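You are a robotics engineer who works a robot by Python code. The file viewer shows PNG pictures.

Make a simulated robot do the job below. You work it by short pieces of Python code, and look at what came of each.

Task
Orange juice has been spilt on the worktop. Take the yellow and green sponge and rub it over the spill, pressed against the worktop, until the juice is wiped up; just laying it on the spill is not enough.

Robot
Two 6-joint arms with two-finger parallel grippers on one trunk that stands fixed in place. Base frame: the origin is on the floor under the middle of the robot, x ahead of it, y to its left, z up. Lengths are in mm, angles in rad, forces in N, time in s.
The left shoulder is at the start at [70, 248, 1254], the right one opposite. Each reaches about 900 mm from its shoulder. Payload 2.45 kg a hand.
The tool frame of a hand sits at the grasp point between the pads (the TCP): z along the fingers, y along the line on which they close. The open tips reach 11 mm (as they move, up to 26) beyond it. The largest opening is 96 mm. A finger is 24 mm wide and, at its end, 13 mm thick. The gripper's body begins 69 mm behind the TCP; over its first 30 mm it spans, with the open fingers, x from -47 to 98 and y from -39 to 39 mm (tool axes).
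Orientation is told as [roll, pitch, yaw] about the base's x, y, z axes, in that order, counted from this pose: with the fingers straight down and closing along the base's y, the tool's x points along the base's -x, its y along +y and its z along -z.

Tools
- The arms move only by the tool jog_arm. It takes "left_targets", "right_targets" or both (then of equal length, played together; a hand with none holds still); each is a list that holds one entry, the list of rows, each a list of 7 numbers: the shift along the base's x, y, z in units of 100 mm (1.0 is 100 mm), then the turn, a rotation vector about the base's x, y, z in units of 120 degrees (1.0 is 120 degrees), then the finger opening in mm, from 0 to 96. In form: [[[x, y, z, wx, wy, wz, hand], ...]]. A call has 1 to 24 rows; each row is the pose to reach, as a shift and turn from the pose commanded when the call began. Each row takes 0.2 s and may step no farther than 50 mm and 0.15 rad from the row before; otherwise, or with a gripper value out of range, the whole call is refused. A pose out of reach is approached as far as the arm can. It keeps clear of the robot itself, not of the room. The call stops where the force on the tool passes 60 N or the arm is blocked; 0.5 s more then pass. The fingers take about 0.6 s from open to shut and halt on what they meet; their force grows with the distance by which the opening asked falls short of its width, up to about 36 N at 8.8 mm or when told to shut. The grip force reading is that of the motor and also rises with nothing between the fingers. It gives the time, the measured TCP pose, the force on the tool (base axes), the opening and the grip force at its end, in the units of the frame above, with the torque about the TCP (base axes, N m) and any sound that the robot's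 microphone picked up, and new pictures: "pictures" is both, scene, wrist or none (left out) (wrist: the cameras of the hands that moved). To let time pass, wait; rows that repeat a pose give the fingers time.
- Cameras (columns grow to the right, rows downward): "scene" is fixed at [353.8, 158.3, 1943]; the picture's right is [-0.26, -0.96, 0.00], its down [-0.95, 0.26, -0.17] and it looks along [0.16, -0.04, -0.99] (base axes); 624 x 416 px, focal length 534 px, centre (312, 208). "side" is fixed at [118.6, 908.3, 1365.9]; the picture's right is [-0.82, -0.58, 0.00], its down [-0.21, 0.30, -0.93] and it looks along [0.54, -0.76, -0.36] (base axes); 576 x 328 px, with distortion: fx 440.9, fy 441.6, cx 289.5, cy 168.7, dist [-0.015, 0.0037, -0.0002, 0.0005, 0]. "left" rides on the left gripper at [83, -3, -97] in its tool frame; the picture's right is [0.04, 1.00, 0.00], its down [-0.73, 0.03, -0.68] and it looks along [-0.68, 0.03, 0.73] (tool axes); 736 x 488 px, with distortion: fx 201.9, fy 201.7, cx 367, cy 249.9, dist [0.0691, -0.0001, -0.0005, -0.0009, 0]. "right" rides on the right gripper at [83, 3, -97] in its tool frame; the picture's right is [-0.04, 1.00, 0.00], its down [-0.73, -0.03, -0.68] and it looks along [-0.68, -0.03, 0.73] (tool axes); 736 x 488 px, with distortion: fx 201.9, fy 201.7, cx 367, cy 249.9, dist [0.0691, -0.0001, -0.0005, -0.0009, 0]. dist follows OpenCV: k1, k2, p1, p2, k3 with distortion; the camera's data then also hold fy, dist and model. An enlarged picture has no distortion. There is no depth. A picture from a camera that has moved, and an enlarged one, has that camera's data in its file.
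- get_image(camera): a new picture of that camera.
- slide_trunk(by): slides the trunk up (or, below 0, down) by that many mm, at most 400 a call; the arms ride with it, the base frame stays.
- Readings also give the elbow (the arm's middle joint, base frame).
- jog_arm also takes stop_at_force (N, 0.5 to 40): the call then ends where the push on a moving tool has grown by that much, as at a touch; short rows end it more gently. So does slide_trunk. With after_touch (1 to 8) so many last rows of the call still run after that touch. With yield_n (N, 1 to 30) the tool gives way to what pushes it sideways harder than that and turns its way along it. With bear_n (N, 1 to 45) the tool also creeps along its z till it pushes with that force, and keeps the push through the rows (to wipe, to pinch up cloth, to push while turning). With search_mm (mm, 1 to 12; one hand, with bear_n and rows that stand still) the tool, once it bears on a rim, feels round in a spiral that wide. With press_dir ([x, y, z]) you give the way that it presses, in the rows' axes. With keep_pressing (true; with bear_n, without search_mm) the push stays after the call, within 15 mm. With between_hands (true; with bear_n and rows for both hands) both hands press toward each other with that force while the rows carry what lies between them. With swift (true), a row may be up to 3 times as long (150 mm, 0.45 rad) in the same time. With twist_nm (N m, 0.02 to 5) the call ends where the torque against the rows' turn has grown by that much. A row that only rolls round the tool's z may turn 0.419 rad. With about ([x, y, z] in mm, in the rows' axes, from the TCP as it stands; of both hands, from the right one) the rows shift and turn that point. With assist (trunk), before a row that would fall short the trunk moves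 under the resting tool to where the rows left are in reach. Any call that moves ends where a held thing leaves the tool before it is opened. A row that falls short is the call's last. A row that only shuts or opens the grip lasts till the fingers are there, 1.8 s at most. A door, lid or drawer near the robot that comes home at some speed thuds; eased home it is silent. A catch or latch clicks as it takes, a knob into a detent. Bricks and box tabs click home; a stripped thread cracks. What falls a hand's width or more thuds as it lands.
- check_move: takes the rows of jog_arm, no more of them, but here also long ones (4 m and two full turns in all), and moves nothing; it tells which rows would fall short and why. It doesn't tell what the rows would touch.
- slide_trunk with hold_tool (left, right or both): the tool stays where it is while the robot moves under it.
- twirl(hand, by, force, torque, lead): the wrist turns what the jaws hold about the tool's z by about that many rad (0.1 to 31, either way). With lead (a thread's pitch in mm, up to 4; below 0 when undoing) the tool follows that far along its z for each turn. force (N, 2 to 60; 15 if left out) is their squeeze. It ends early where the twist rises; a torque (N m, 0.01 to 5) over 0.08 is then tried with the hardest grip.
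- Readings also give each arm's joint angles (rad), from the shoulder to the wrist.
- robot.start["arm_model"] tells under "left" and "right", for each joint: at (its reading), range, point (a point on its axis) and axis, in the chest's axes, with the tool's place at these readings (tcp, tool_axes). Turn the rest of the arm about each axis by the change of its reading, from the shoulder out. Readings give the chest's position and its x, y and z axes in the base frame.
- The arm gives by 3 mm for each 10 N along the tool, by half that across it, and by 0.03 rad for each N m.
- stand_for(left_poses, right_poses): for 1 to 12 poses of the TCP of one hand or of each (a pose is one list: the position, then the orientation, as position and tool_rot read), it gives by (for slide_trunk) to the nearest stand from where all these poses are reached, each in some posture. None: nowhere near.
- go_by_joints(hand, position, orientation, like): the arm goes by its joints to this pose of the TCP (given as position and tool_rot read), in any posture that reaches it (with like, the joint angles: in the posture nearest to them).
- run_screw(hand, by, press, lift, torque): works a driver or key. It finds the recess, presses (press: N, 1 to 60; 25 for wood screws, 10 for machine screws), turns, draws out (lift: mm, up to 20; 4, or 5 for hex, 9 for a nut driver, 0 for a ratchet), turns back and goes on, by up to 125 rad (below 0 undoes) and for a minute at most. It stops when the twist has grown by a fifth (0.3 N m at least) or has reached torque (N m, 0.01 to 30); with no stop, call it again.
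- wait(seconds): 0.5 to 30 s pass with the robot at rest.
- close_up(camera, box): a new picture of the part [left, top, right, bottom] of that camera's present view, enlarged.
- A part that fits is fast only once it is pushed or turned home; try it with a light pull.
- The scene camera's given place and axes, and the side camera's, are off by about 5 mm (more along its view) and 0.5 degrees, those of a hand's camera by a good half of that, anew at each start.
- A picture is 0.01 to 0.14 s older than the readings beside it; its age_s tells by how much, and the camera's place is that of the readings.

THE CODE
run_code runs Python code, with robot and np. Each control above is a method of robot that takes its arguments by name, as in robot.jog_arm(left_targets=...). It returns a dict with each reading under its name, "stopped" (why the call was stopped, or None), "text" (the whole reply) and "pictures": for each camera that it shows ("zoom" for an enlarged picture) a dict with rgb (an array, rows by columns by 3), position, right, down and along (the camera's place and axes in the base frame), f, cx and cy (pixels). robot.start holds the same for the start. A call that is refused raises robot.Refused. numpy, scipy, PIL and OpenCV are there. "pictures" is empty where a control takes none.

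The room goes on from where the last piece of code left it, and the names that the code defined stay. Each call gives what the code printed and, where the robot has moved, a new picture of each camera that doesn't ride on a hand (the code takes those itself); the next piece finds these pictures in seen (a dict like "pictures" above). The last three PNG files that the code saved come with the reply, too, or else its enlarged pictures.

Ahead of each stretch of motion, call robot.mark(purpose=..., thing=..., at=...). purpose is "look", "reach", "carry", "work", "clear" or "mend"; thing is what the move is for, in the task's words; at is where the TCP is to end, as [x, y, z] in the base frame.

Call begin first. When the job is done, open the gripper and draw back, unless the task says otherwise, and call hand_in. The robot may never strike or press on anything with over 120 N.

Request:
begin()

```text
The code runs in /workdir/runs/start0.
clock: 0.0
left_position: [398.4, 471.4, 1086.4]
left_tool_rot: [0.0, 0.002, 0.001]
left_contact_force: [0.4, -1.3, -0.8]
left_ft_torque: [0.04, -0.02, -0.01]
left_finger_gap: 95.7
left_grasp_force: 0.1
left_joint angles: [2.972, 1.162, 0.0, 2.115, -1.306, -1.216, 0.531]
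left_elbow: [124.5, 589.4, 1398.2]
right_position: [563.8, -247.1, 1190.3]
right_tool_rot: [-0.002, 0.0, 0.0]
right_contact_force: [-0.2, 0.5, -0.5]
right_ft_torque: [0.01, 0.0, 0.02]
right_finger_gap: 95.9
right_grasp_force: 0.0
right_joint angles: [2.595, 0.002, 0.0, 1.667, -0.002, -0.927, 0.0]
right_elbow: [289.0, -252.2, 1556.9]
trunk travel left (down, up): [-738.0, 102.0]
chest position: [4.3, 2.5, 1253.8]
chest axes: [[1.0, 0.0, -0.0031], [0.0, 1.0, -0.0015], [0.0031, 0.0015, 1.0]]
at 0 s; pictures: scene, side
```

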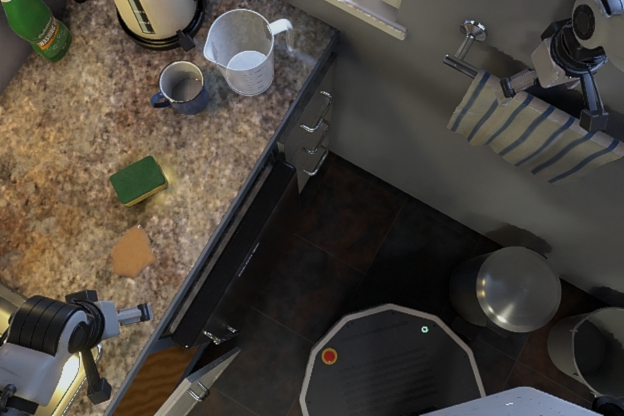

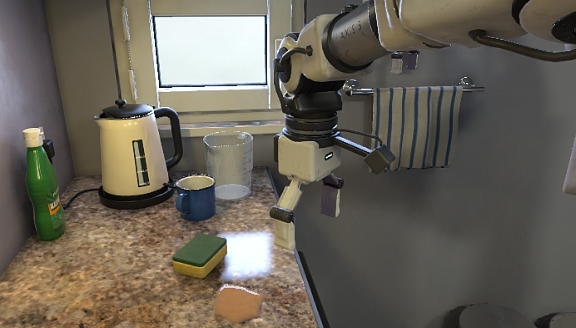

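```python
from PIL import Image
print(robot.start.keys())
for k,p in robot.start['pictures'].items():
    print(k,{a:b for a,b in p.items() if a!='rgb'})
z1=robot.close_up(camera='scene',box=[80,140,230,290])
z2=robot.close_up(camera='side',box=[150,215,310,328])
l=robot.get_image(camera='left')
for z in (z1,z2,l):
    print(z['text'])
    for k,p in z['pictures'].items(): print(k,p['rgb'].shape,{a:b for a,b in p.items() if a!='rgb'})
Image.fromarray(z1['pictures']['zoom']['rgb']).save('a.png')
Image.fromarray(z2['pictures']['zoom']['rgb']).save('b.png')
Image.fromarray(l['pictures']['left']['rgb']).save('c.png')
print(robot.start['arm_model'])
```

```text
dict_keys(['stopped', 'text', 'clock', 'left_position', 'left_tool_rot', 'left_contact_force', 'left_ft_torque', 'left_finger_gap', 'left_grasp_force', 'left_joint angles', 'left_elbow', 'right_position', 'right_tool_rot', 'right_contact_force', 'right_ft_torque', 'right_finger_gap', 'right_grasp_force', 'right_joint angles', 'right_elbow', 'trunk travel left (down, up)', 'chest position', 'chest axes', 'pictures', 'arm_model'])
scene {'position': array([ 353.8,  158.3, 1943. ]), 'right': array([-0.2625, -0.9649,  0.    ]), 'down': array([-0.9512,  0.2588, -0.1681]), 'along': array([ 0.1622, -0.0441, -0.9858]), 'f': 534.2, 'cx': 312.0, 'cy': 208.0, 'age_s': 0.045}
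right {'position': array([ 481.4, -242.5, 1286.7]), 'right': array([ 3.980e-02,  9.992e-01, -1.000e-04]), 'down': array([ 0.7332, -0.0292,  0.6793]), 'along': array([ 0.6788, -0.0271, -0.7339]), 'f': 201.9, 'cx': 367.0, 'cy': 249.9, 'fy': 201.7, 'dist': array([ 0.0691, -0.0001, -0.0005, -0.0009,  0.    ]), 'model': 'radial', 'age_s': 0.03}
left {'position': array([ 316. ,  468.2, 1184.1]), 'right': array([-0.0402,  0.9992,  0.0018]), 'down': array([0.7349, 0.0284, 0.6776]), 'along': array([ 0.6769,  0.0286, -0.7354]), 'f': 201.9, 'cx': 367.0, 'cy': 249.9, 'fy': 201.7, 'dist': array([ 0.0691, -0.0001, -0.0005, -0.0009,  0.    ]), 'model': 'radial', 'age_s': 0.037}
side {'position': array([ 118.6,  908.3, 1365.9]), 'right': array([-0.8162, -0.5778,  0.    ]), 'down': array([-0.2106,  0.2975, -0.9312]), 'along': array([ 0.538 , -0.76  , -0.3645]), 'f': 440.9, 'cx': 289.5, 'cy': 168.7, 'fy': 441.6, 'dist': array([-0.015 ,  0.0037, -0.0002,  0.0005,  0.    ]), 'model': 'radial', 'age_s': 0.026}
2.77 times; it has an f, cx and cy of its own
zoom (416, 624, 3) {'position': array([ 353.8,  158.3, 1943. ]), 'right': array([-0.2625, -0.9649,  0.    ]), 'down': array([-0.9512,  0.2588, -0.1681]), 'along': array([ 0.1622, -0.0441, -0.9858]), 'f': 1481.5, 'cx': 747.4, 'cy': 188.6, 'age_s': 0.045}
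2.88 times; it has an f, cx and cy of its own
zoom (326, 576, 3) {'position': array([ 118.6,  908.3, 1365.9]), 'right': array([-0.8162, -0.5778,  0.    ]), 'down': array([-0.2106,  0.2975, -0.9312]), 'along': array([ 0.538 , -0.76  , -0.3645]), 'f': 1269.0, 'cx': 460.0, 'cy': -133.3, 'age_s': 0.026}
taken
left (488, 736, 3) {'position': array([ 316. ,  468.2, 1184.1]), 'right': array([-0.0402,  0.9992,  0.0018]), 'down': array([0.7349, 0.0284, 0.6776]), 'along': array([ 0.6769,  0.0286, -0.7354]), 'f': 201.9, 'cx': 367.0, 'cy': 249.9, 'fy': 201.7, 'dist': array([ 0.0691, -0.0001, -0.0005, -0.0009,  0.    ]), 'model': 'radial', 'age_s': 0.037}
{'left': {'at': [2.97212, 1.16221, 0.0, 2.11482, -1.30463, -1.21615, 0.53128], 'range': [[-1.15192, 2.96706], [-0.40143, 2.56563], [0.0, 0.0], [0.03491, 2.51327], [-2.86234, 2.86234], [-2.00713, 2.00713], [-3.00197, 3.00197]], 'point': [[66.1, 174.1, 0.7], [66.1, 246.4, 0.8], [73.5, 349.8, 45.1], [121.4, 591.1, 143.4], [219.6, 568.1, 116.8], [391.0, 467.7, 43.8], [391.2, 467.8, -11.2]], 'axis': [[0.0, -1.0, -0.0015], [-0.9862, -0.0002, 0.1656], [0.0, 0.0, 0.0], [-0.152, 0.3986, -0.9045], [-0.8098, 0.4745, 0.3452], [-0.5068, -0.8621, -0.004], [-0.0039, -0.0023, 1.0]], 'slides': [False, False, False, False, False, False, False], 'tcp': [391.8, 468.2, -162.8], 'tool_axes': [[-1.0, 0.0001, -0.0039], [0.0001, 1.0, 0.0023], [0.0039, 0.0023, -1.0]]}, 'right': {'at': [2.59618, 0.00157, 0.0, 1.66661, -0.00157, -0.92625, 0.0], 'range': [[-1.15192, 2.96706], [-0.40143, 2.56563], [0.0, 0.0], [0.03491, 2.51327], [-2.86234, 2.86234], [-2.00713, 2.00713], [-3.00197, 3.00197]], 'point': [[66.1, -177.8, 0.2], [66.1, -250.1, 0.1], [124.3, -250.4, 96.7], [286.6, -251.1, 306.0], [385.1, -251.1, 271.5], [555.0, -250.9, 145.4], [555.4, -250.8, 90.4]], 'axis':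 [[0.0, -1.0, -0.0015], [0.8565, 0.0008, -0.5162], [0.0, 0.0, 0.0], [0.0008, 1.0, 0.0029], [0.8032, 0.001, -0.5958], [0.0001, -1.0, -0.0016], [0.0063, 0.0016, -1.0]], 'slides': [False, False, False, False, False, False, False], 'tcp': [556.3, -250.6, -61.2], 'tool_axes': [[-1.0, 0.0, -0.0063], [-0.0001, 1.0, 0.0016], [0.0063, 0.0016, -1.0]]}}
at 0 s; pictures: a.png, b.png, c.png
```

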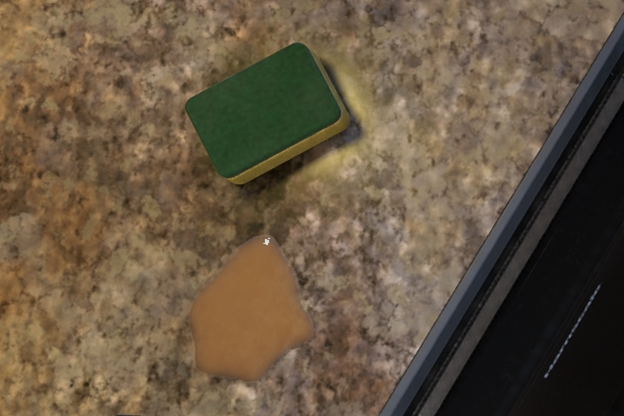

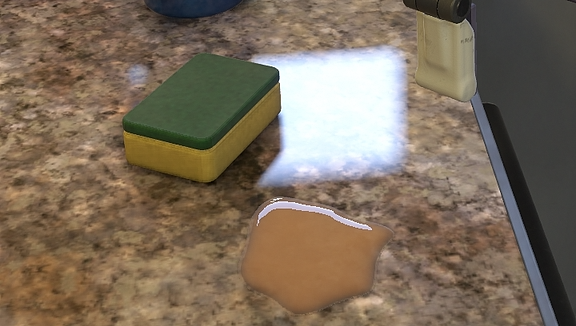

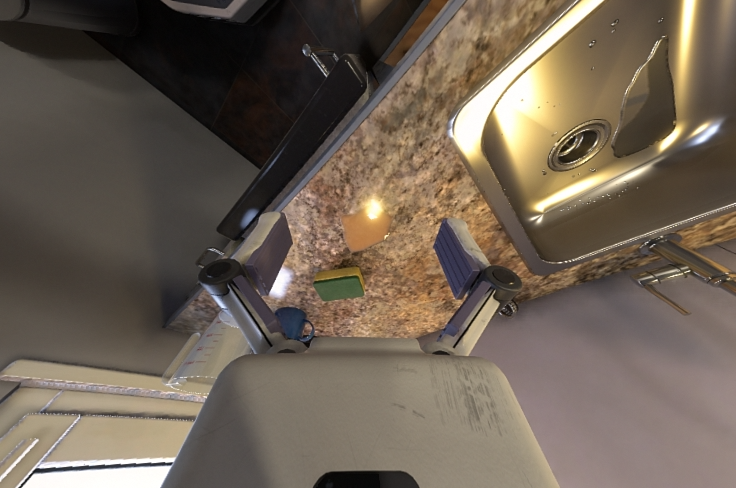

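```python
zs=robot.close_up(camera='scene',box=[90,147,192,215])['pictures']['zoom']
zd=robot.close_up(camera='side',box=[155,228,251,282])['pictures']['zoom']
zl=robot.close_up(camera='left',box=[270,190,450,310])['pictures']['zoom']
for n,z in zip('abc',(zs,zd,zl)):
    Image.fromarray(z['rgb']).save(n+'.png'); print(z['rgb'].shape,{a:b for a,b in z.items() if a!='rgb'})
Z1=z1['pictures']['zoom'];Z2=z2['pictures']['zoom']
```

```text
(416, 624, 3) {'position': array([ 353.8,  158.3, 1943. ]), 'right': array([-0.2625, -0.9649,  0.    ]), 'down': array([-0.9512,  0.2588, -0.1681]), 'along': array([ 0.1622, -0.0441, -0.9858]), 'f': 3268.0, 'cx': 1358.1, 'cy': 373.2, 'age_s': 0.045}
(326, 576, 3) {'position': array([ 118.6,  908.3, 1365.9]), 'right': array([-0.8162, -0.5778,  0.    ]), 'down': array([-0.2106,  0.2975, -0.9312]), 'along': array([ 0.538 , -0.76  , -0.3645]), 'f': 2634.6, 'cx': 806.1, 'cy': -352.8, 'age_s': 0.026}
(486, 736, 3) {'position': array([ 316. ,  468.2, 1184.1]), 'right': array([-0.0402,  0.9992,  0.0018]), 'down': array([0.7349, 0.0284, 0.6776]), 'along': array([ 0.6769,  0.0286, -0.7354]), 'f': 823.0, 'cx': 394.9, 'cy': 242.6, 'age_s': 0.037}
at 0 s; pictures: a.png, b.png, c.png
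```

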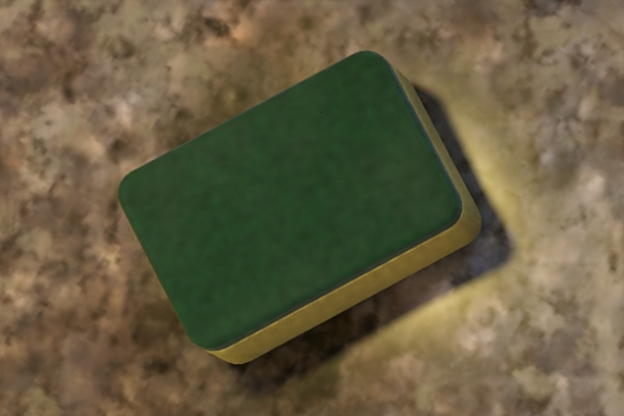

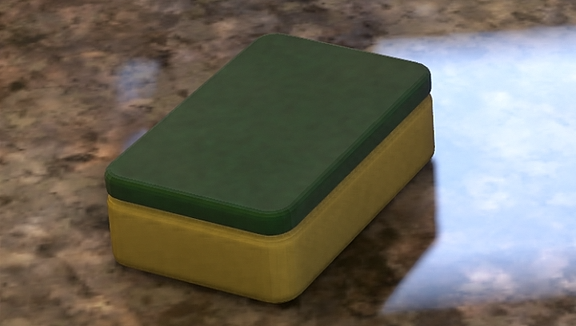

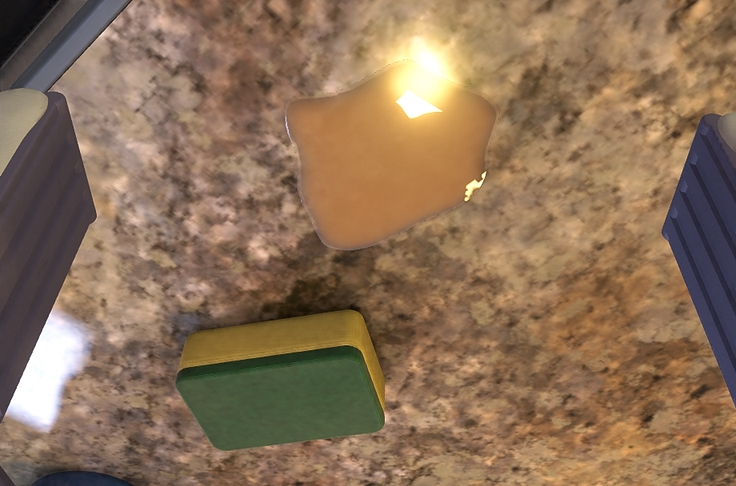

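```python
def ray(c,u,v):
    d=c['along']+c['right']*(u-c['cx'])/c['f']+c['down']*(v-c['cy'])/c.get('fy',c['f'])
    return np.array(c['position']),d/np.linalg.norm(d)
def tri(*rs):
    A=np.zeros((3,3));b=np.zeros(3)
    for o,d in rs:
        M=np.eye(3)-np.outer(d,d);A+=M;b+=M@o
    p=np.linalg.solve(A,b)
    return p.round(1),[round(float(np.linalg.norm(np.cross(p-o,d))),1) for o,d in rs]
def onz(c,u,v,z):
    o,d=ray(c,u,v);return o+d*(z-o[2])/d[2]
S=[(112,184),(376,43),(468,216),(201,358)]
D=[(97,172),(268,30),(440,66),(283,219)]
L=[(388,430),(216,453),(172,373),(359,347)]
P=[]
for s,d,l_ in zip(S,D,L):
    r=[ray(zs,*s),ray(zd,*d),ray(zl,*l_)]
    print(tri(*r),tri(r[0],r[1]),tri(r[1],r[2]),tri(r[0],r[2]));P.append(tri(*r)[0])
P=np.array(P);print(P.mean(0),[np.linalg.norm(P[i]-P[(i+1)%4]) for i in range(4)])
# spill corners
for s,d,l_ in [((270,235),(264,200),(331,249)),((313,330),(391,231),(288,101)),((198,369),(297,314),(496,107))]:
    print(tri(ray(Z1,*s),ray(Z2,*d),ray(zl,*l_)))
# bottom corner D, C
print(tri(ray(zs,232,369),ray(zd,284,309),ray(zl,361,307)))
print(tri(ray(zs,487,233),ray(zd,441,153),ray(zl,185,334)))
```

```text
(array([682.5, 478.9, 932.2]), [0.7, 0.4, 0.9]) (array([682.7, 478.3, 932.2]), [0.3, 0.3]) (array([681.1, 479.7, 933.3]), [0.3, 0.3]) (array([683. , 479.2, 931.2]), [0.7, 0.7])
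(array([705.5, 387.4, 932.1]), [0.2, 1.1, 1.0]) (array([705.6, 387.5, 931.1]), [0.5, 0.5]) (array([705.5, 387.4, 932. ]), [1.0, 1.0]) (array([705.2, 387.3, 933.4]), [0.1, 0.1])
(array([642.9, 371.7, 930.1]), [0.5, 0.9, 1.1]) (array([643. , 371.7, 931.1]), [0.1, 0.1]) (array([642.1, 372. , 930.5]), [1.0, 1.0]) (array([643.5, 371.9, 928.5]), [0.5, 0.5])
(array([620.3, 463.1, 930. ]), [0.5, 1.3, 1.6]) (array([620.5, 462.8, 931.2]), [0.1, 0.1]) (array([618.7, 463.7, 931.1]), [1.3, 1.3]) (array([621.4, 463.8, 927.1]), [0.1, 0.1])
[662.8   425.275 931.1  ] [np.float64(94.3464890708711), np.float64(64.56972975009268), np.float64(94.15269512871103), np.float64(64.2130827791347)]
(array([585.7, 449.8, 896.1]), [2.7, 2.8, 1.0])
(array([506.2, 432.3, 896.7]), [2.8, 1.3, 2.3])
(array([502.3, 516.9, 898.5]), [0.7, 0.5, 0.9])
(array([622.7, 463.6, 899.6]), [0.3, 0.0, 0.3])
(array([644.4, 373.1, 900.3]), [0.5, 1.6, 1.3])
at 0 s; pictures: none, as the robot has not moved
```

```python
out=[(270,235),(250,240),(228,265),(205,287),(191,312),(193,345),(198,369),(225,378),(255,380),(280,358),(310,338),(313,325),(300,300),(293,268),(280,248)]
O=np.array([onz(Z1,u,v,899.5) for u,v in out]);print(O.round(0)[:,:2].tolist(),O.mean(0))
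outl=[(331,249),(365,247),(410,226),(465,202),(486,172),(497,110),(450,80),(410,59),(375,73),(335,95),(290,100),(286,125),(299,160),(303,205)]
OL=np.array([onz(zl,u,v,899.5) for u,v in outl]);print(OL.round(0)[:,:2].tolist(),OL.mean(0))
print('edge',onz(Z1,380,414,900),onz(Z1,622,12,900))
sc=robot.start['pictures']['scene']
print('sink',[onz(sc,*p,900).round() for p in [(0,283),(25,298),(101,345),(85,385),(62,415)]])
print('mug',onz(sc,188,100,900),onz(sc,157,101,950))
import cv2
lc=l['pictures']['left']
def und(c,u,v):
    K=np.array([[c['f'],0,c['cx']],[0,c['fy'],c['cy']],[0,0,1]])
    return cv2.undistortPoints(np.array([[[u,v]]],float),K,c['dist'],P=K)[0,0]
print('sink',[onz(lc,*und(lc,*p),900).round() for p in [(449,128),(470,175),(500,225),(530,272)]])
yaw=np.radians(-75.9)
p0=np.array(robot.start['left_position'])
def row(dp,dyaw,g): return [*(np.array(dp)/100),0,0,dyaw/np.radians(120),g]
print(robot.check_move(left_targets=[[row(np.array([662.8,425.3,1000])-p0,yaw,96),row(np.array([662.8,425.3,931])-p0,yaw,96),row(np.array([600,470,931])-p0,yaw,96),row(np.array([470,470,931])-p0,yaw,96),row(np.array([480,520,931])-p0,yaw,96)]])['text'])
```

```text
[[582.0, 448.0], [582.0, 462.0], [569.0, 481.0], [558.0, 500.0], [543.0, 513.0], [520.0, 516.0], [503.0, 516.0], [492.0, 499.0], [485.0, 479.0], [495.0, 459.0], [503.0, 436.0], [512.0, 432.0], [531.0, 437.0], [555.0, 437.0], [571.0, 443.0]] [533.53015997 470.64350203 899.5       ]
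[[583.0, 449.0], [581.0, 465.0], [567.0, 486.0], [552.0, 510.0], [535.0, 517.0], [503.0, 518.0], [489.0, 498.0], [480.0, 481.0], [487.0, 468.0], [498.0, 452.0], [501.0, 434.0], [513.0, 431.0], [531.0, 436.0], [557.0, 437.0]] [526.99938159 470.13282381 899.5       ]
edge [438.961537   400.19655011 900.        ] [675.42280313 165.5607579  900.        ]
sink [array([542., 733., 900.]), array([501., 691., 900.]), array([376., 567., 900.]), array([312., 611., 900.]), array([271., 662., 900.])]
mug [809.03717583 298.07307485 900.        ] [801.10038476 350.23119037 950.        ]
sink [array([374., 570., 900.]), array([429., 618., 900.]), array([512., 700., 900.]), array([626., 814., 900.])]
every row is in reach
at 0 s; pictures: scene, side
```

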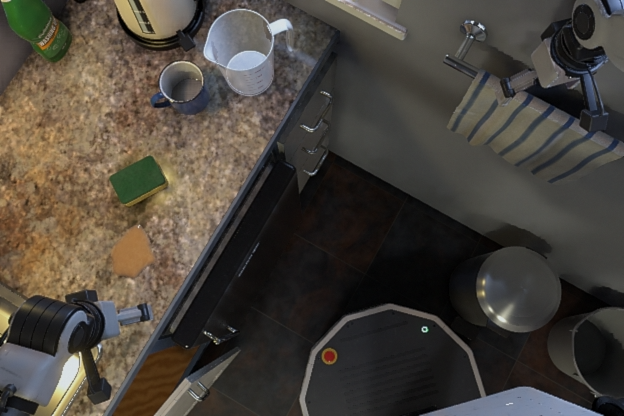

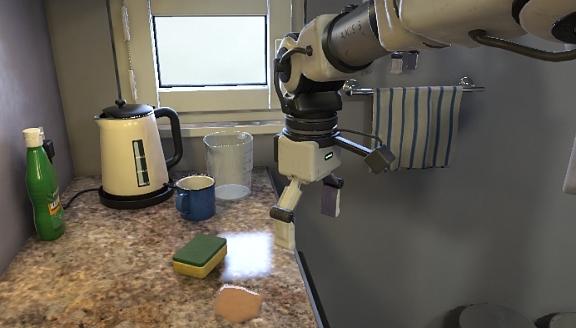

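```python
G=np.array([662.8,425.3,931.])
robot.mark(purpose='reach',thing='yellow and green sponge',at=G.tolist())
tgt=np.array([G[0],G[1],985.])
N=15;rows=[]
ss=lambda t:3*t*t-2*t**3
for i in range(1,N+1):
    s=ss(i/N);d=(tgt-p0)*s;d[2]=(tgt-p0)[2]*ss((i/N)**1.4)
    rows.append(row(d,yaw*s,96))
r=robot.jog_arm(left_targets=[rows],pictures='wrist');print(r['text'])
cmd=tgt.copy()
w=r['pictures']['left'];Image.fromarray(w['rgb']).save('a.png')
zw=robot.close_up(camera='left',box=[250,130,490,290])['pictures']['zoom'];Image.fromarray(zw['rgb']).save('b.png')
def proj(c,p):
    d=np.array(p)-c['position'];z=d@c['along'];return np.array([c['cx']+c['f']*(d@c['right'])/z,c['cy']+c.get('fy',c['f'])*(d@c['down'])/z])
print([proj(zw,p).round() for p in P])
```

```text
clock: 4.3
left_position: [661.0, 424.3, 986.0]
left_tool_rot: [-0.001, 0.003, -1.322]
left_contact_force: [0.0, -0.3, -0.2]
left_ft_torque: [-0.02, 0.01, -0.01]
left_finger_gap: 95.7
left_grasp_force: 0.1
left_joint angles: [2.007, 0.332, 0.0, 1.131, -0.187, -0.859, -1.504]
left_elbow: [406.4, 371.7, 1375.1]
right_position: [563.8, -247.6, 1190.1]
right_tool_rot: [-0.002, 0.002, 0.0]
right_contact_force: [0.1, -0.5, 0.9]
right_ft_torque: [-0.02, 0.05, 0.0]
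right_finger_gap: 95.9
right_grasp_force: 0.2
right_joint angles: [2.601, 0.0, 0.0, 1.672, -0.002, -0.925, 0.002]
right_elbow: [291.3, -249.2, 1559.6]
left joints allow a turn about the tool's z of: [1.396, -4.538]
trunk travel left (down, up): [-738.0, 102.0]
chest position: [5.2, 1.2, 1253.7]
chest axes: [[1.0, 0.0, -0.0043], [0.0, 1.0, -0.0006], [0.0043, 0.0006, 1.0]]
[array([522.,   8.]), array([457., 338.]), array([255., 328.]), array([226.,  -8.])]
at 4 s; pictures: scene, side, a.png, b.png
```

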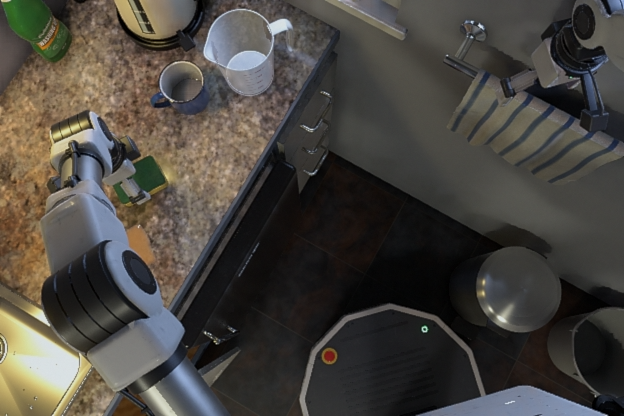

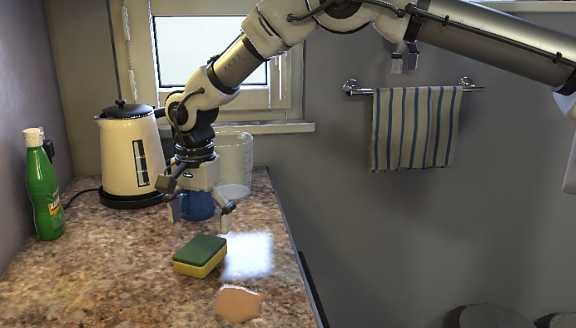

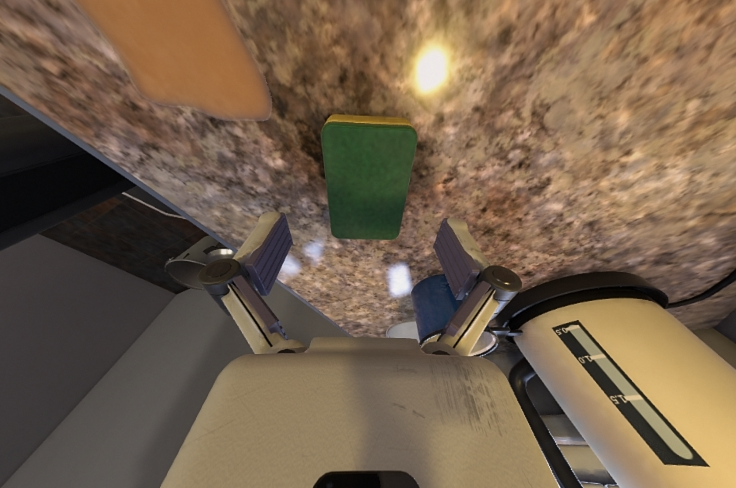

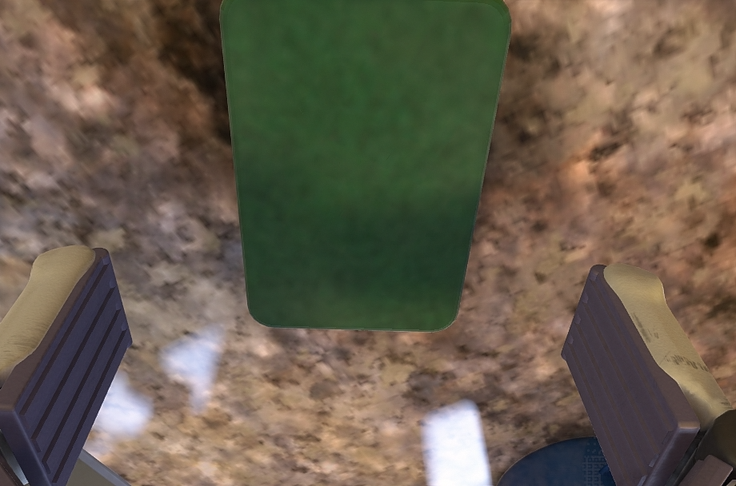

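```python
W=[(418,126),(398,240),(331,238),(321,122)]
Q=[]
for ww,l_,s,d in zip(W,L,S,D):
    rr=ray(w,*und(w,*ww))
    print(tri(rr,ray(zl,*l_)),tri(rr,ray(zl,*l_),ray(zs,*s),ray(zd,*d)));Q.append(tri(rr,ray(zl,*l_))[0])
Q=np.array(Q);print(Q.mean(0),[np.linalg.norm(Q[i]-Q[(i+1)%4]) for i in range(4)])
v=(Q[1]+Q[2]-Q[0]-Q[3]);print(np.degrees(np.arctan2(v[1],v[0])))
print(tri(ray(w,*und(w,268,118)),ray(zl,331,249)))
```

```text
(array([678.6, 480.7, 934.3]), [1.0, 1.0]) (array([681. , 479.7, 932.7]), [2.7, 0.2, 2.2, 0.8])
(array([704.2, 388.6, 932.9]), [1.4, 1.4]) (array([705.2, 387.8, 931.7]), [1.6, 1.6, 0.6, 0.6])
(array([640.6, 372.3, 930.5]), [0.1, 0.1]) (array([641.9, 372.1, 930.7]), [1.2, 1.0, 1.3, 0.9])
(array([618.8, 464.4, 929.1]), [0.7, 0.7]) (array([619.6, 463.8, 930.4]), [1.7, 1.3, 1.4, 1.5])
[660.55 426.5  931.7 ] [np.float64(95.60193512685815), np.float64(65.69939116917297), np.float64(94.65521644368046), np.float64(62.19943729649014)]
-75.5692241177873
(array([578.5, 449.6, 904.6]), [0.0, 0.0])
at 4 s; pictures: none, as the robot has not moved
```

```python
G=np.array([661.3,426.,931.])
robot.mark(purpose='reach',thing='yellow and green sponge',at=G.tolist())
d=G-np.array(r['left_position'])
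rows=[row(d*ss(i/6),0,g) for i,g in zip(range(1,7),[96,96,92,88,84,80])]+[row(d,0,55)]
r=robot.jog_arm(left_targets=[rows],pictures='wrist');print(r['text'])
Image.fromarray(r['pictures']['left']['rgb']).save('a.png')
zg=robot.close_up(camera='side',box=[140,210,280,290])['pictures']['zoom'];Image.fromarray(zg['rgb']).save('b.png')
```

```text
clock: 6.4
left_position: [662.8, 426.5, 934.0]
left_tool_rot: [-0.006, -0.002, -1.324]
left_contact_force: [0.3, 0.9, 2.4]
left_ft_torque: [0.0, 0.03, -0.01]
left_finger_gap: 56.4
left_grasp_force: 5.0
left_joint angles: [1.885, 0.326, 0.0, 1.061, -0.136, -0.813, -1.541]
left_elbow: [418.5, 369.4, 1336.5]
right_position: [563.6, -248.5, 1189.0]
right_tool_rot: [-0.002, 0.0, 0.0]
right_contact_force: [0.6, 0.4, 0.1]
right_ft_torque: [-0.02, -0.02, -0.02]
right_finger_gap: 95.9
right_grasp_force: 0.1
right_joint angles: [2.601, 0.0, 0.0, 1.672, -0.002, -0.925, 0.002]
right_elbow: [291.3, -249.2, 1559.6]
left joints allow a turn about the tool's z of: [1.396, -4.538]
trunk travel left (down, up): [-738.0, 102.0]
chest position: [4.9, 1.0, 1253.8]
chest axes: [[1.0, 0.0, -0.0041], [0.0, 1.0, -0.0005], [0.0041, 0.0005, 1.0]]
at 6 s; pictures: scene, side, a.png, b.png
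```

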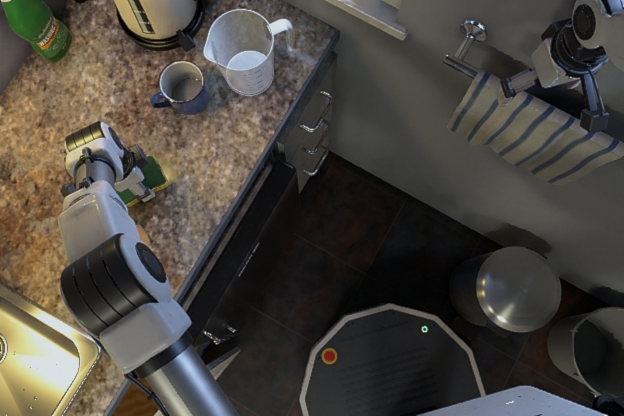

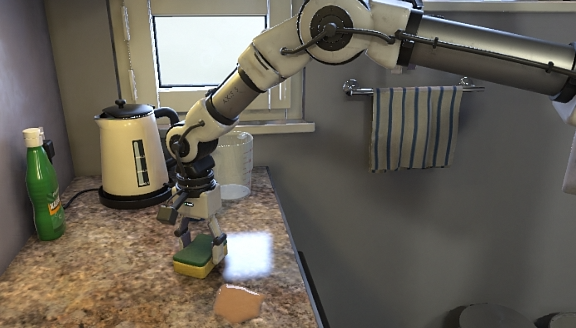

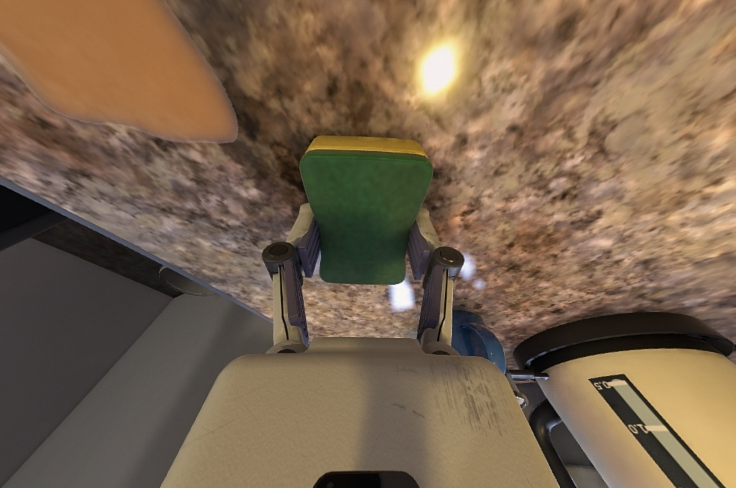

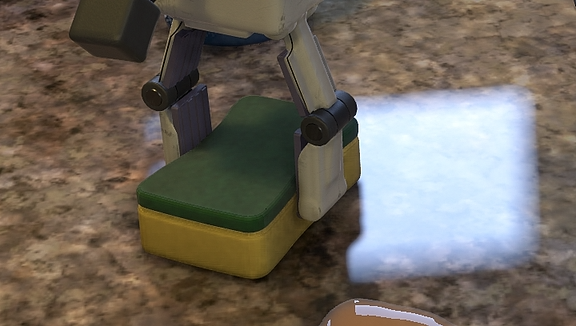

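```python
r=robot.jog_arm(left_targets=[[row([0,0,0],0,40)]],pictures='wrist');print(r['text'][:330])
Image.fromarray(r['pictures']['left']['rgb']).save('a.png')
zg=robot.close_up(camera='side',box=[140,210,280,290])['pictures']['zoom'];Image.fromarray(zg['rgb']).save('b.png')
```

```text
clock: 7.2
left_position: [663.1, 425.8, 933.0]
left_tool_rot: [-0.001, 0.002, -1.324]
left_contact_force: [-1.0, -0.2, 5.2]
left_mean force: [0.08, -0.21, 4.25]
left_ft_torque: [0.0, 0.03, -0.02]
left_finger_gap: 41.3
left_grasp_force: 9.6
left_joint angles: [1.887, 0.325, 0.0, 1.063, -0.14, -0.81, -1.538]
left_elbow: [419.7, 3
at 7 s; pictures: scene, side, a.png, b.png
```

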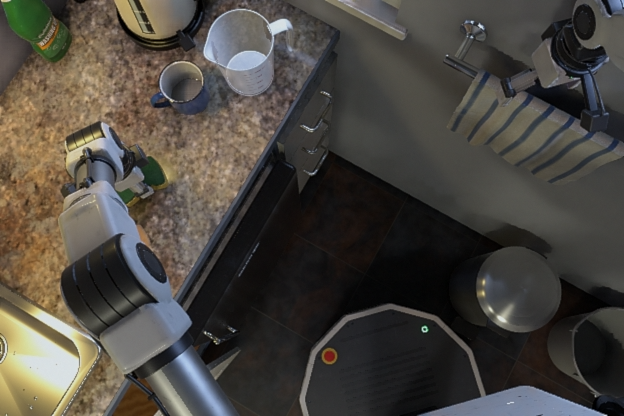

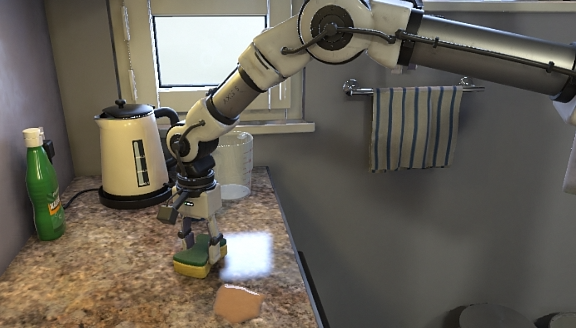

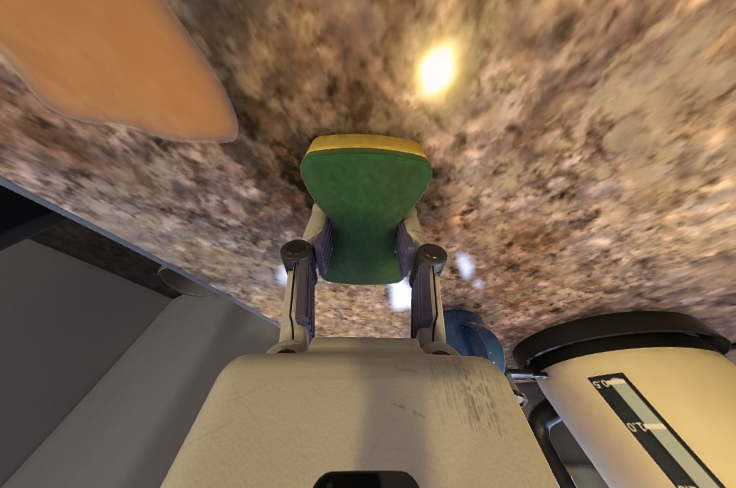

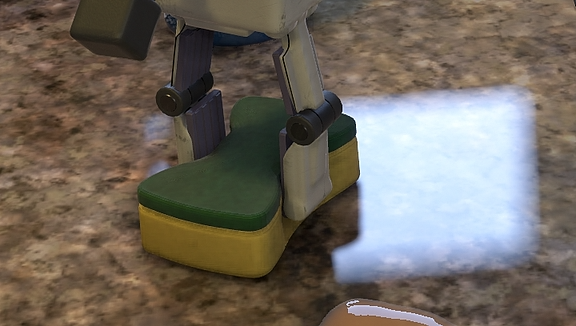

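```python
a=np.radians(14.1);U=np.array([np.cos(a),np.sin(a),0]);V=np.array([-np.sin(a),np.cos(a),0])
C=np.array([531.,474.,0])+4*V
home=np.array(r['left_position'])
T=C+48*U+16*V;T[2]=934
robot.mark(purpose='carry',thing='yellow and green sponge',at=T.tolist())
d=T-home;N=9;rows=[]
for i in range(1,N+1):
    t=i/N;q=d*ss(np.clip((t-0.08)/0.8,0,1));q[2]=d[2]*t+24*np.sin(np.pi*t)**1.2 if i<N else d[2]
    rows.append(row(q,0,40))
r=robot.jog_arm(left_targets=[rows],pictures='wrist');print(r['text'][:330],T)
Image.fromarray(r['pictures']['left']['rgb']).save('a.png')
zg=robot.close_up(camera='side',box=[150,230,320,328])['pictures']['zoom'];Image.fromarray(zg['rgb']).save('b.png')
```

```text
clock: 9.5
left_position: [570.4, 505.1, 934.9]
left_tool_rot: [0.0, 0.0, -1.324]
left_contact_force: [1.4, -0.6, 5.1]
left_ft_torque: [-0.02, -0.04, -0.01]
left_finger_gap: 42.3
left_grasp_force: 8.5
left_joint angles: [2.061, 0.586, 0.0, 1.384, -0.443, -0.649, -1.492]
left_elbow: [359.3, 455.5, 1375.4]
right_position: [563.6,  [572.6815565  505.09096087 934.        ]
at 9 s; pictures: scene, side, a.png, b.png
```

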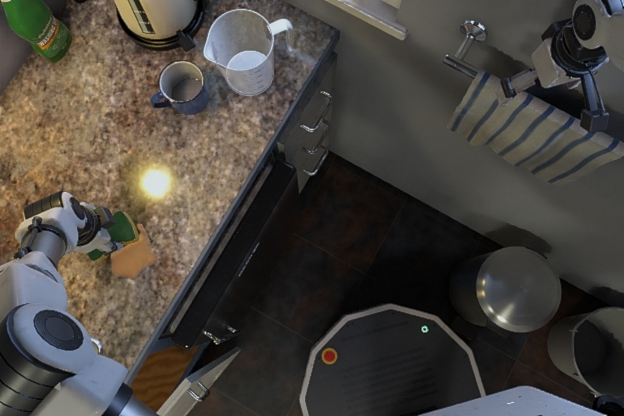

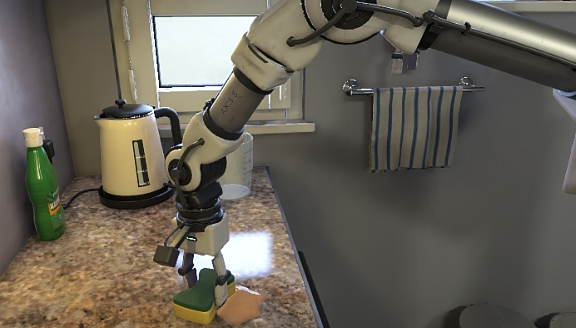

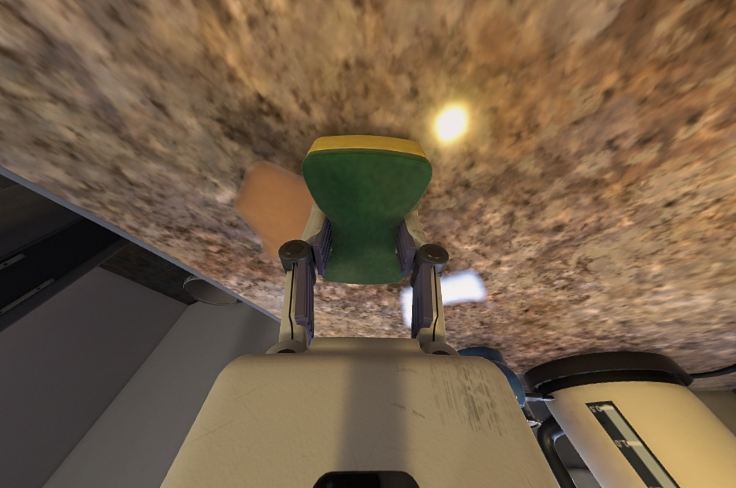

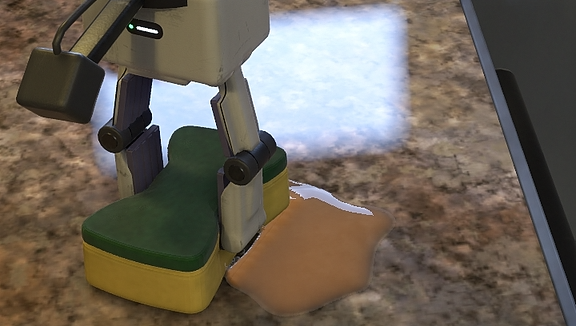

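```python
def path_rows(pts,start,N,g=40):
    pts=np.array([start]+[C+u*U+v*V for u,v in pts]);pts[:,2]=0
    s=np.r_[0,np.cumsum(np.linalg.norm(np.diff(pts,axis=0),axis=1))]
    return [row([np.interp(x,s,pts[:,k])-pts[0,k] for k in range(3)],0,g) for x in np.linspace(0,s[-1],N+1)[1:]]
pts=[(-36,17),(-46,10),(-48,0),(-46,-10),(-36,-17),(50,-17)]
E=C+50*U-17*V;E[2]=933
robot.mark(purpose='work',thing='orange juice spill, rubbed with the sponge',at=E.tolist())
r=robot.jog_arm(left_targets=[path_rows(pts,np.array(r['left_position']),18)],bear_n=7,pictures='wrist');print(r['text'],E)
Image.fromarray(r['pictures']['left']['rgb']).save('a.png')
zg=robot.close_up(camera='side',box=[150,230,320,328])['pictures']['zoom'];Image.fromarray(zg['rgb']).save('b.png')
zg=robot.close_up(camera='scene',box=[70,205,190,295])['pictures']['zoom'];Image.fromarray(zg['rgb']).save('c.png')
```

```text
clock: 13.5
left_position: [582.1, 473.9, 930.8]
left_tool_rot: [-0.009, 0.003, -1.322]
left_contact_force: [-2.7, -0.5, 6.7]
left_ft_torque: [-0.06, 0.07, -0.01]
left_finger_gap: 42.3
left_grasp_force: 8.2
left_joint angles: [2.04, 0.508, 0.0, 1.391, -0.382, -0.637, -1.47]
left_elbow: [376.5, 430.7, 1376.0]
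right_position: [563.8, -248.7, 1188.9]
right_tool_rot: [-0.002, 0.0, 0.0]
right_contact_force: [0.7, 0.1, 0.7]
right_ft_torque: [0.01, 0.04, 0.0]
right_finger_gap: 95.9
right_grasp_force: 0.2
right_joint angles: [2.597, 0.0, 0.0, 1.669, -0.002, -0.927, 0.002]
right_elbow: [292.9, -251.8, 1558.3]
left joints allow a turn about the tool's z of: [1.396, -4.363]
trunk travel left (down, up): [-738.0, 102.0]
chest position: [4.5, 1.1, 1252.9]
chest axes: [[1.0, 0.0001, -0.0034], [-0.0001, 1.0, -0.0003], [0.0034, 0.0003, 1.0]] [582.66059592 473.57241439 933.        ]
at 14 s; pictures: scene, side, a.png, b.png, c.png
```

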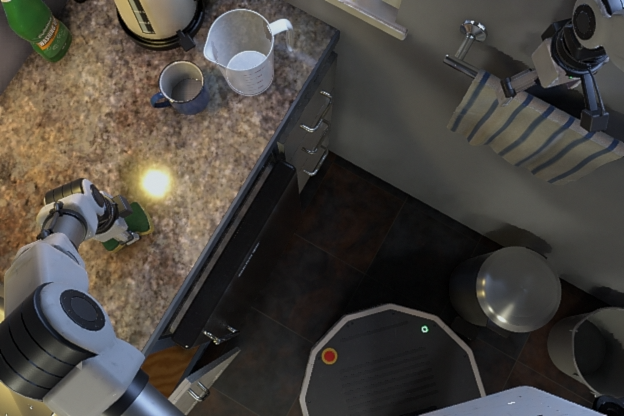

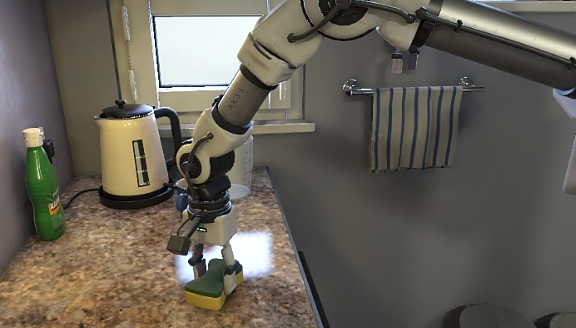

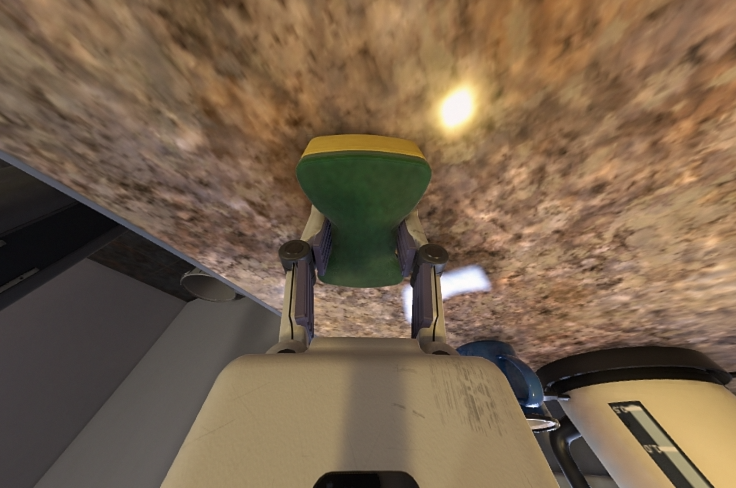

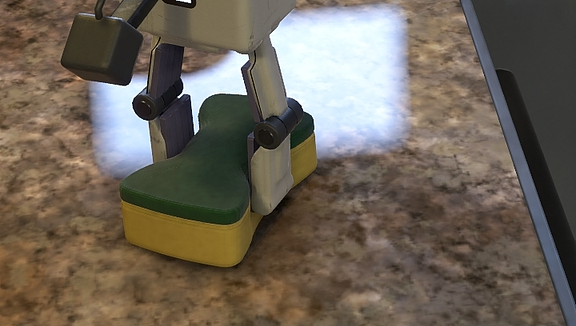

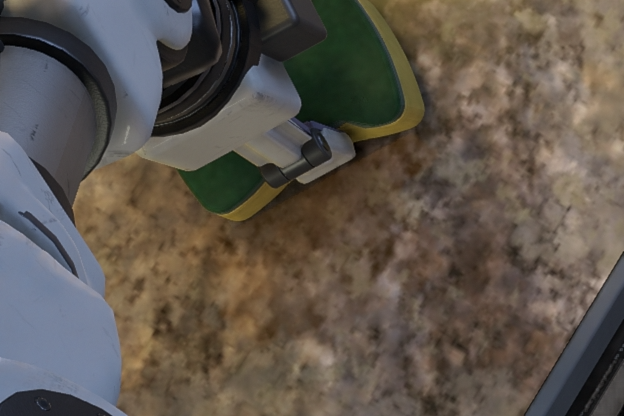

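```python
def rect(c,x0=440,x1=640,y0=380,y1=580,k=3,z=900):
    X,Y=np.meshgrid(np.arange(x1,x0,-1/k),np.arange(y1,y0,-1/k),indexing='ij')
    d=np.stack([X,Y,np.full_like(X,z)],-1)-c['position'];zz=d@c['along']
    u=c['cx']+c['f']*(d@c['right'])/zz;v=c['cy']+c['f']*(d@c['down'])/zz
    return cv2.remap(c['rgb'],u.astype('f4'),v.astype('f4'),cv2.INTER_CUBIC)
n1=robot.close_up(camera='scene',box=[80,140,230,290])['pictures']['zoom']
n2=robot.close_up(camera='side',box=[150,215,310,328])['pictures']['zoom']
n3=robot.close_up(camera='left',box=[130,70,370,260])['pictures']['zoom']
Image.fromarray(np.hstack([rect(Z1),rect(n1)])).save('a.png')
Image.fromarray(np.hstack([rect(Z2),rect(n2)])).save('b.png')
Image.fromarray(np.hstack([rect(zl),rect(n3)])).save('c.png')
```

```text
at 14 s; pictures: a.png, b.png, c.png
```

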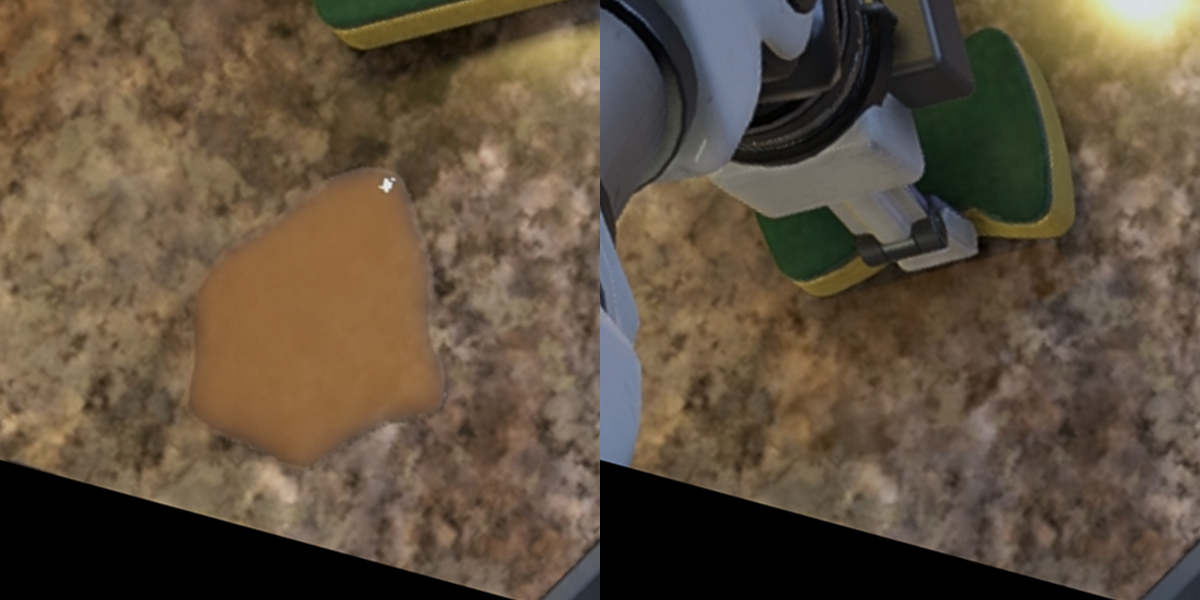

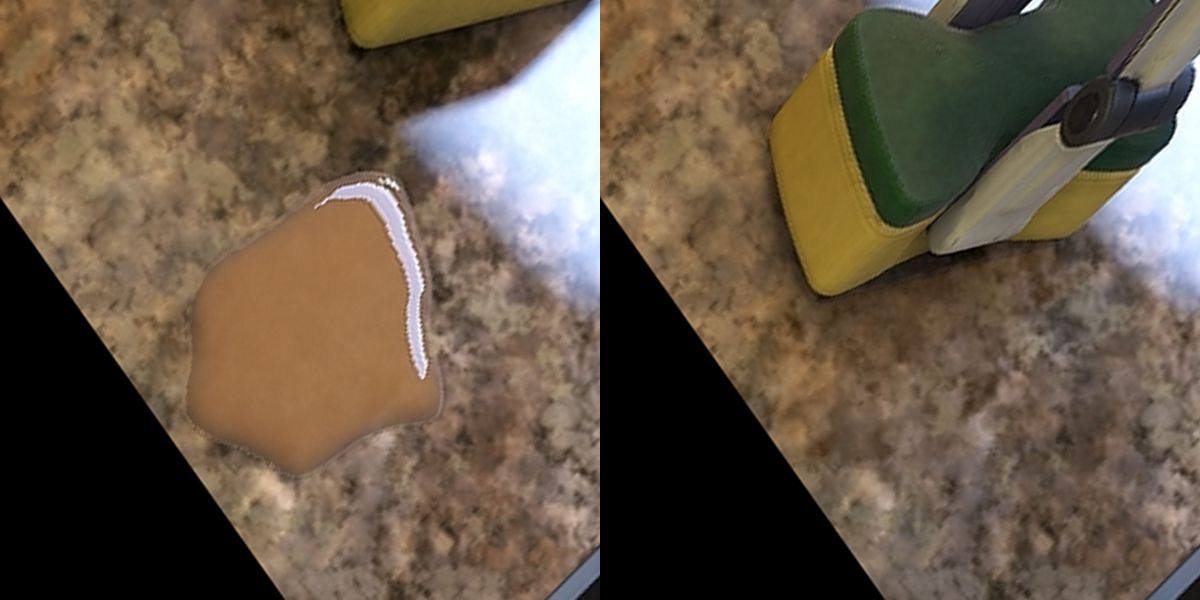

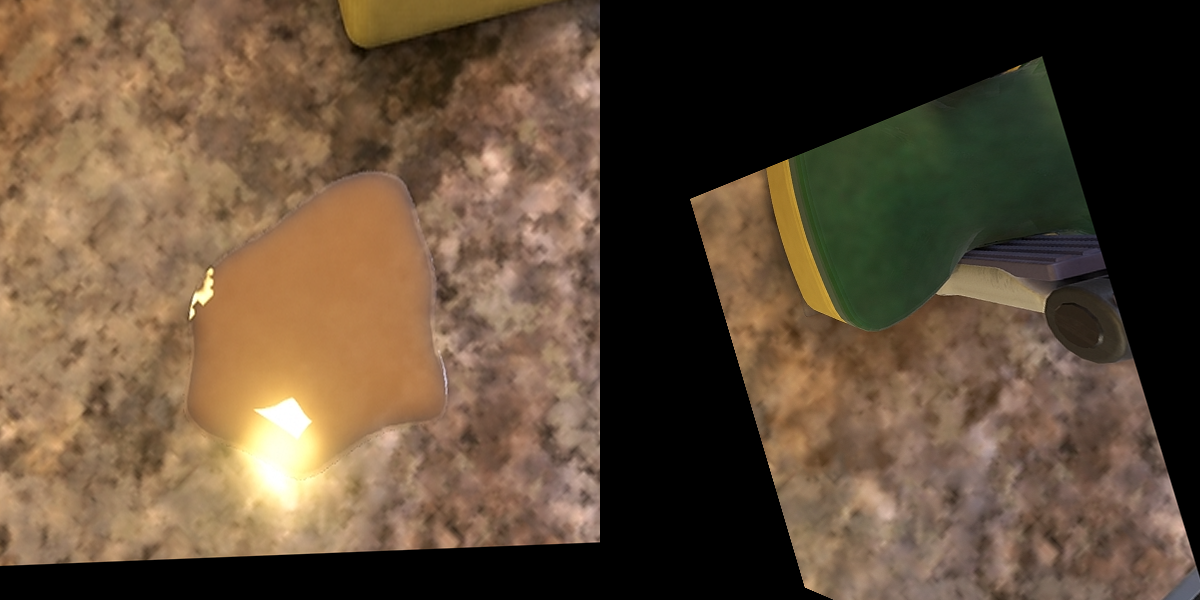

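```python
def tint(im,s=2):
    f=cv2.GaussianBlur(im.astype('f4'),(0,0),s)+1
    return np.log(f[...,0]/f[...,2])
def dmap(a,b,s=4,k=2.0):
    d=tint(b,s)-tint(a,s)
    return cv2.applyColorMap(np.clip(128+d*128*k,0,255).astype('u1'),cv2.COLORMAP_JET)[...,::-1]
Image.fromarray(np.hstack([dmap(rect(Z1),rect(n1)),dmap(rect(Z2),rect(n2))])).save('a.png')
kw=dict(x0=400,x1=700,y0=350,y1=650,k=2)
s0=robot.start['pictures']['scene'];s1=robot.get_image(camera='scene')['pictures']['scene']
Image.fromarray(np.hstack([rect(s1,**kw),dmap(rect(s0,**kw),rect(s1,**kw))])).save('b.png')
def rectd(c,x0=400,x1=700,y0=350,y1=650,k=2,z=900):
    X,Y=np.meshgrid(np.arange(x1,x0,-1/k),np.arange(y1,y0,-1/k),indexing='ij')
    d=np.stack([X,Y,np.full_like(X,z)],-1)-c['position'];zz=d@c['along']
    x=(d@c['right'])/zz;y=(d@c['down'])/zz;r2=x*x+y*y;k1,k2,p1,p2,_=c['dist']
    m=1+k1*r2+k2*r2*r2
    xd=x*m+2*p1*x*y+p2*(r2+2*x*x);yd=y*m+p1*(r2+2*y*y)+2*p2*x*y
    return cv2.remap(c['rgb'],(c['cx']+c['f']*xd).astype('f4'),(c['cy']+c['fy']*yd).astype('f4'),cv2.INTER_CUBIC)
Image.fromarray(np.hstack([rectd(lc),rectd(r['pictures']['left'])])).save('c.png')
```

```text
at 14 s; pictures: a.png, b.png, c.png
```

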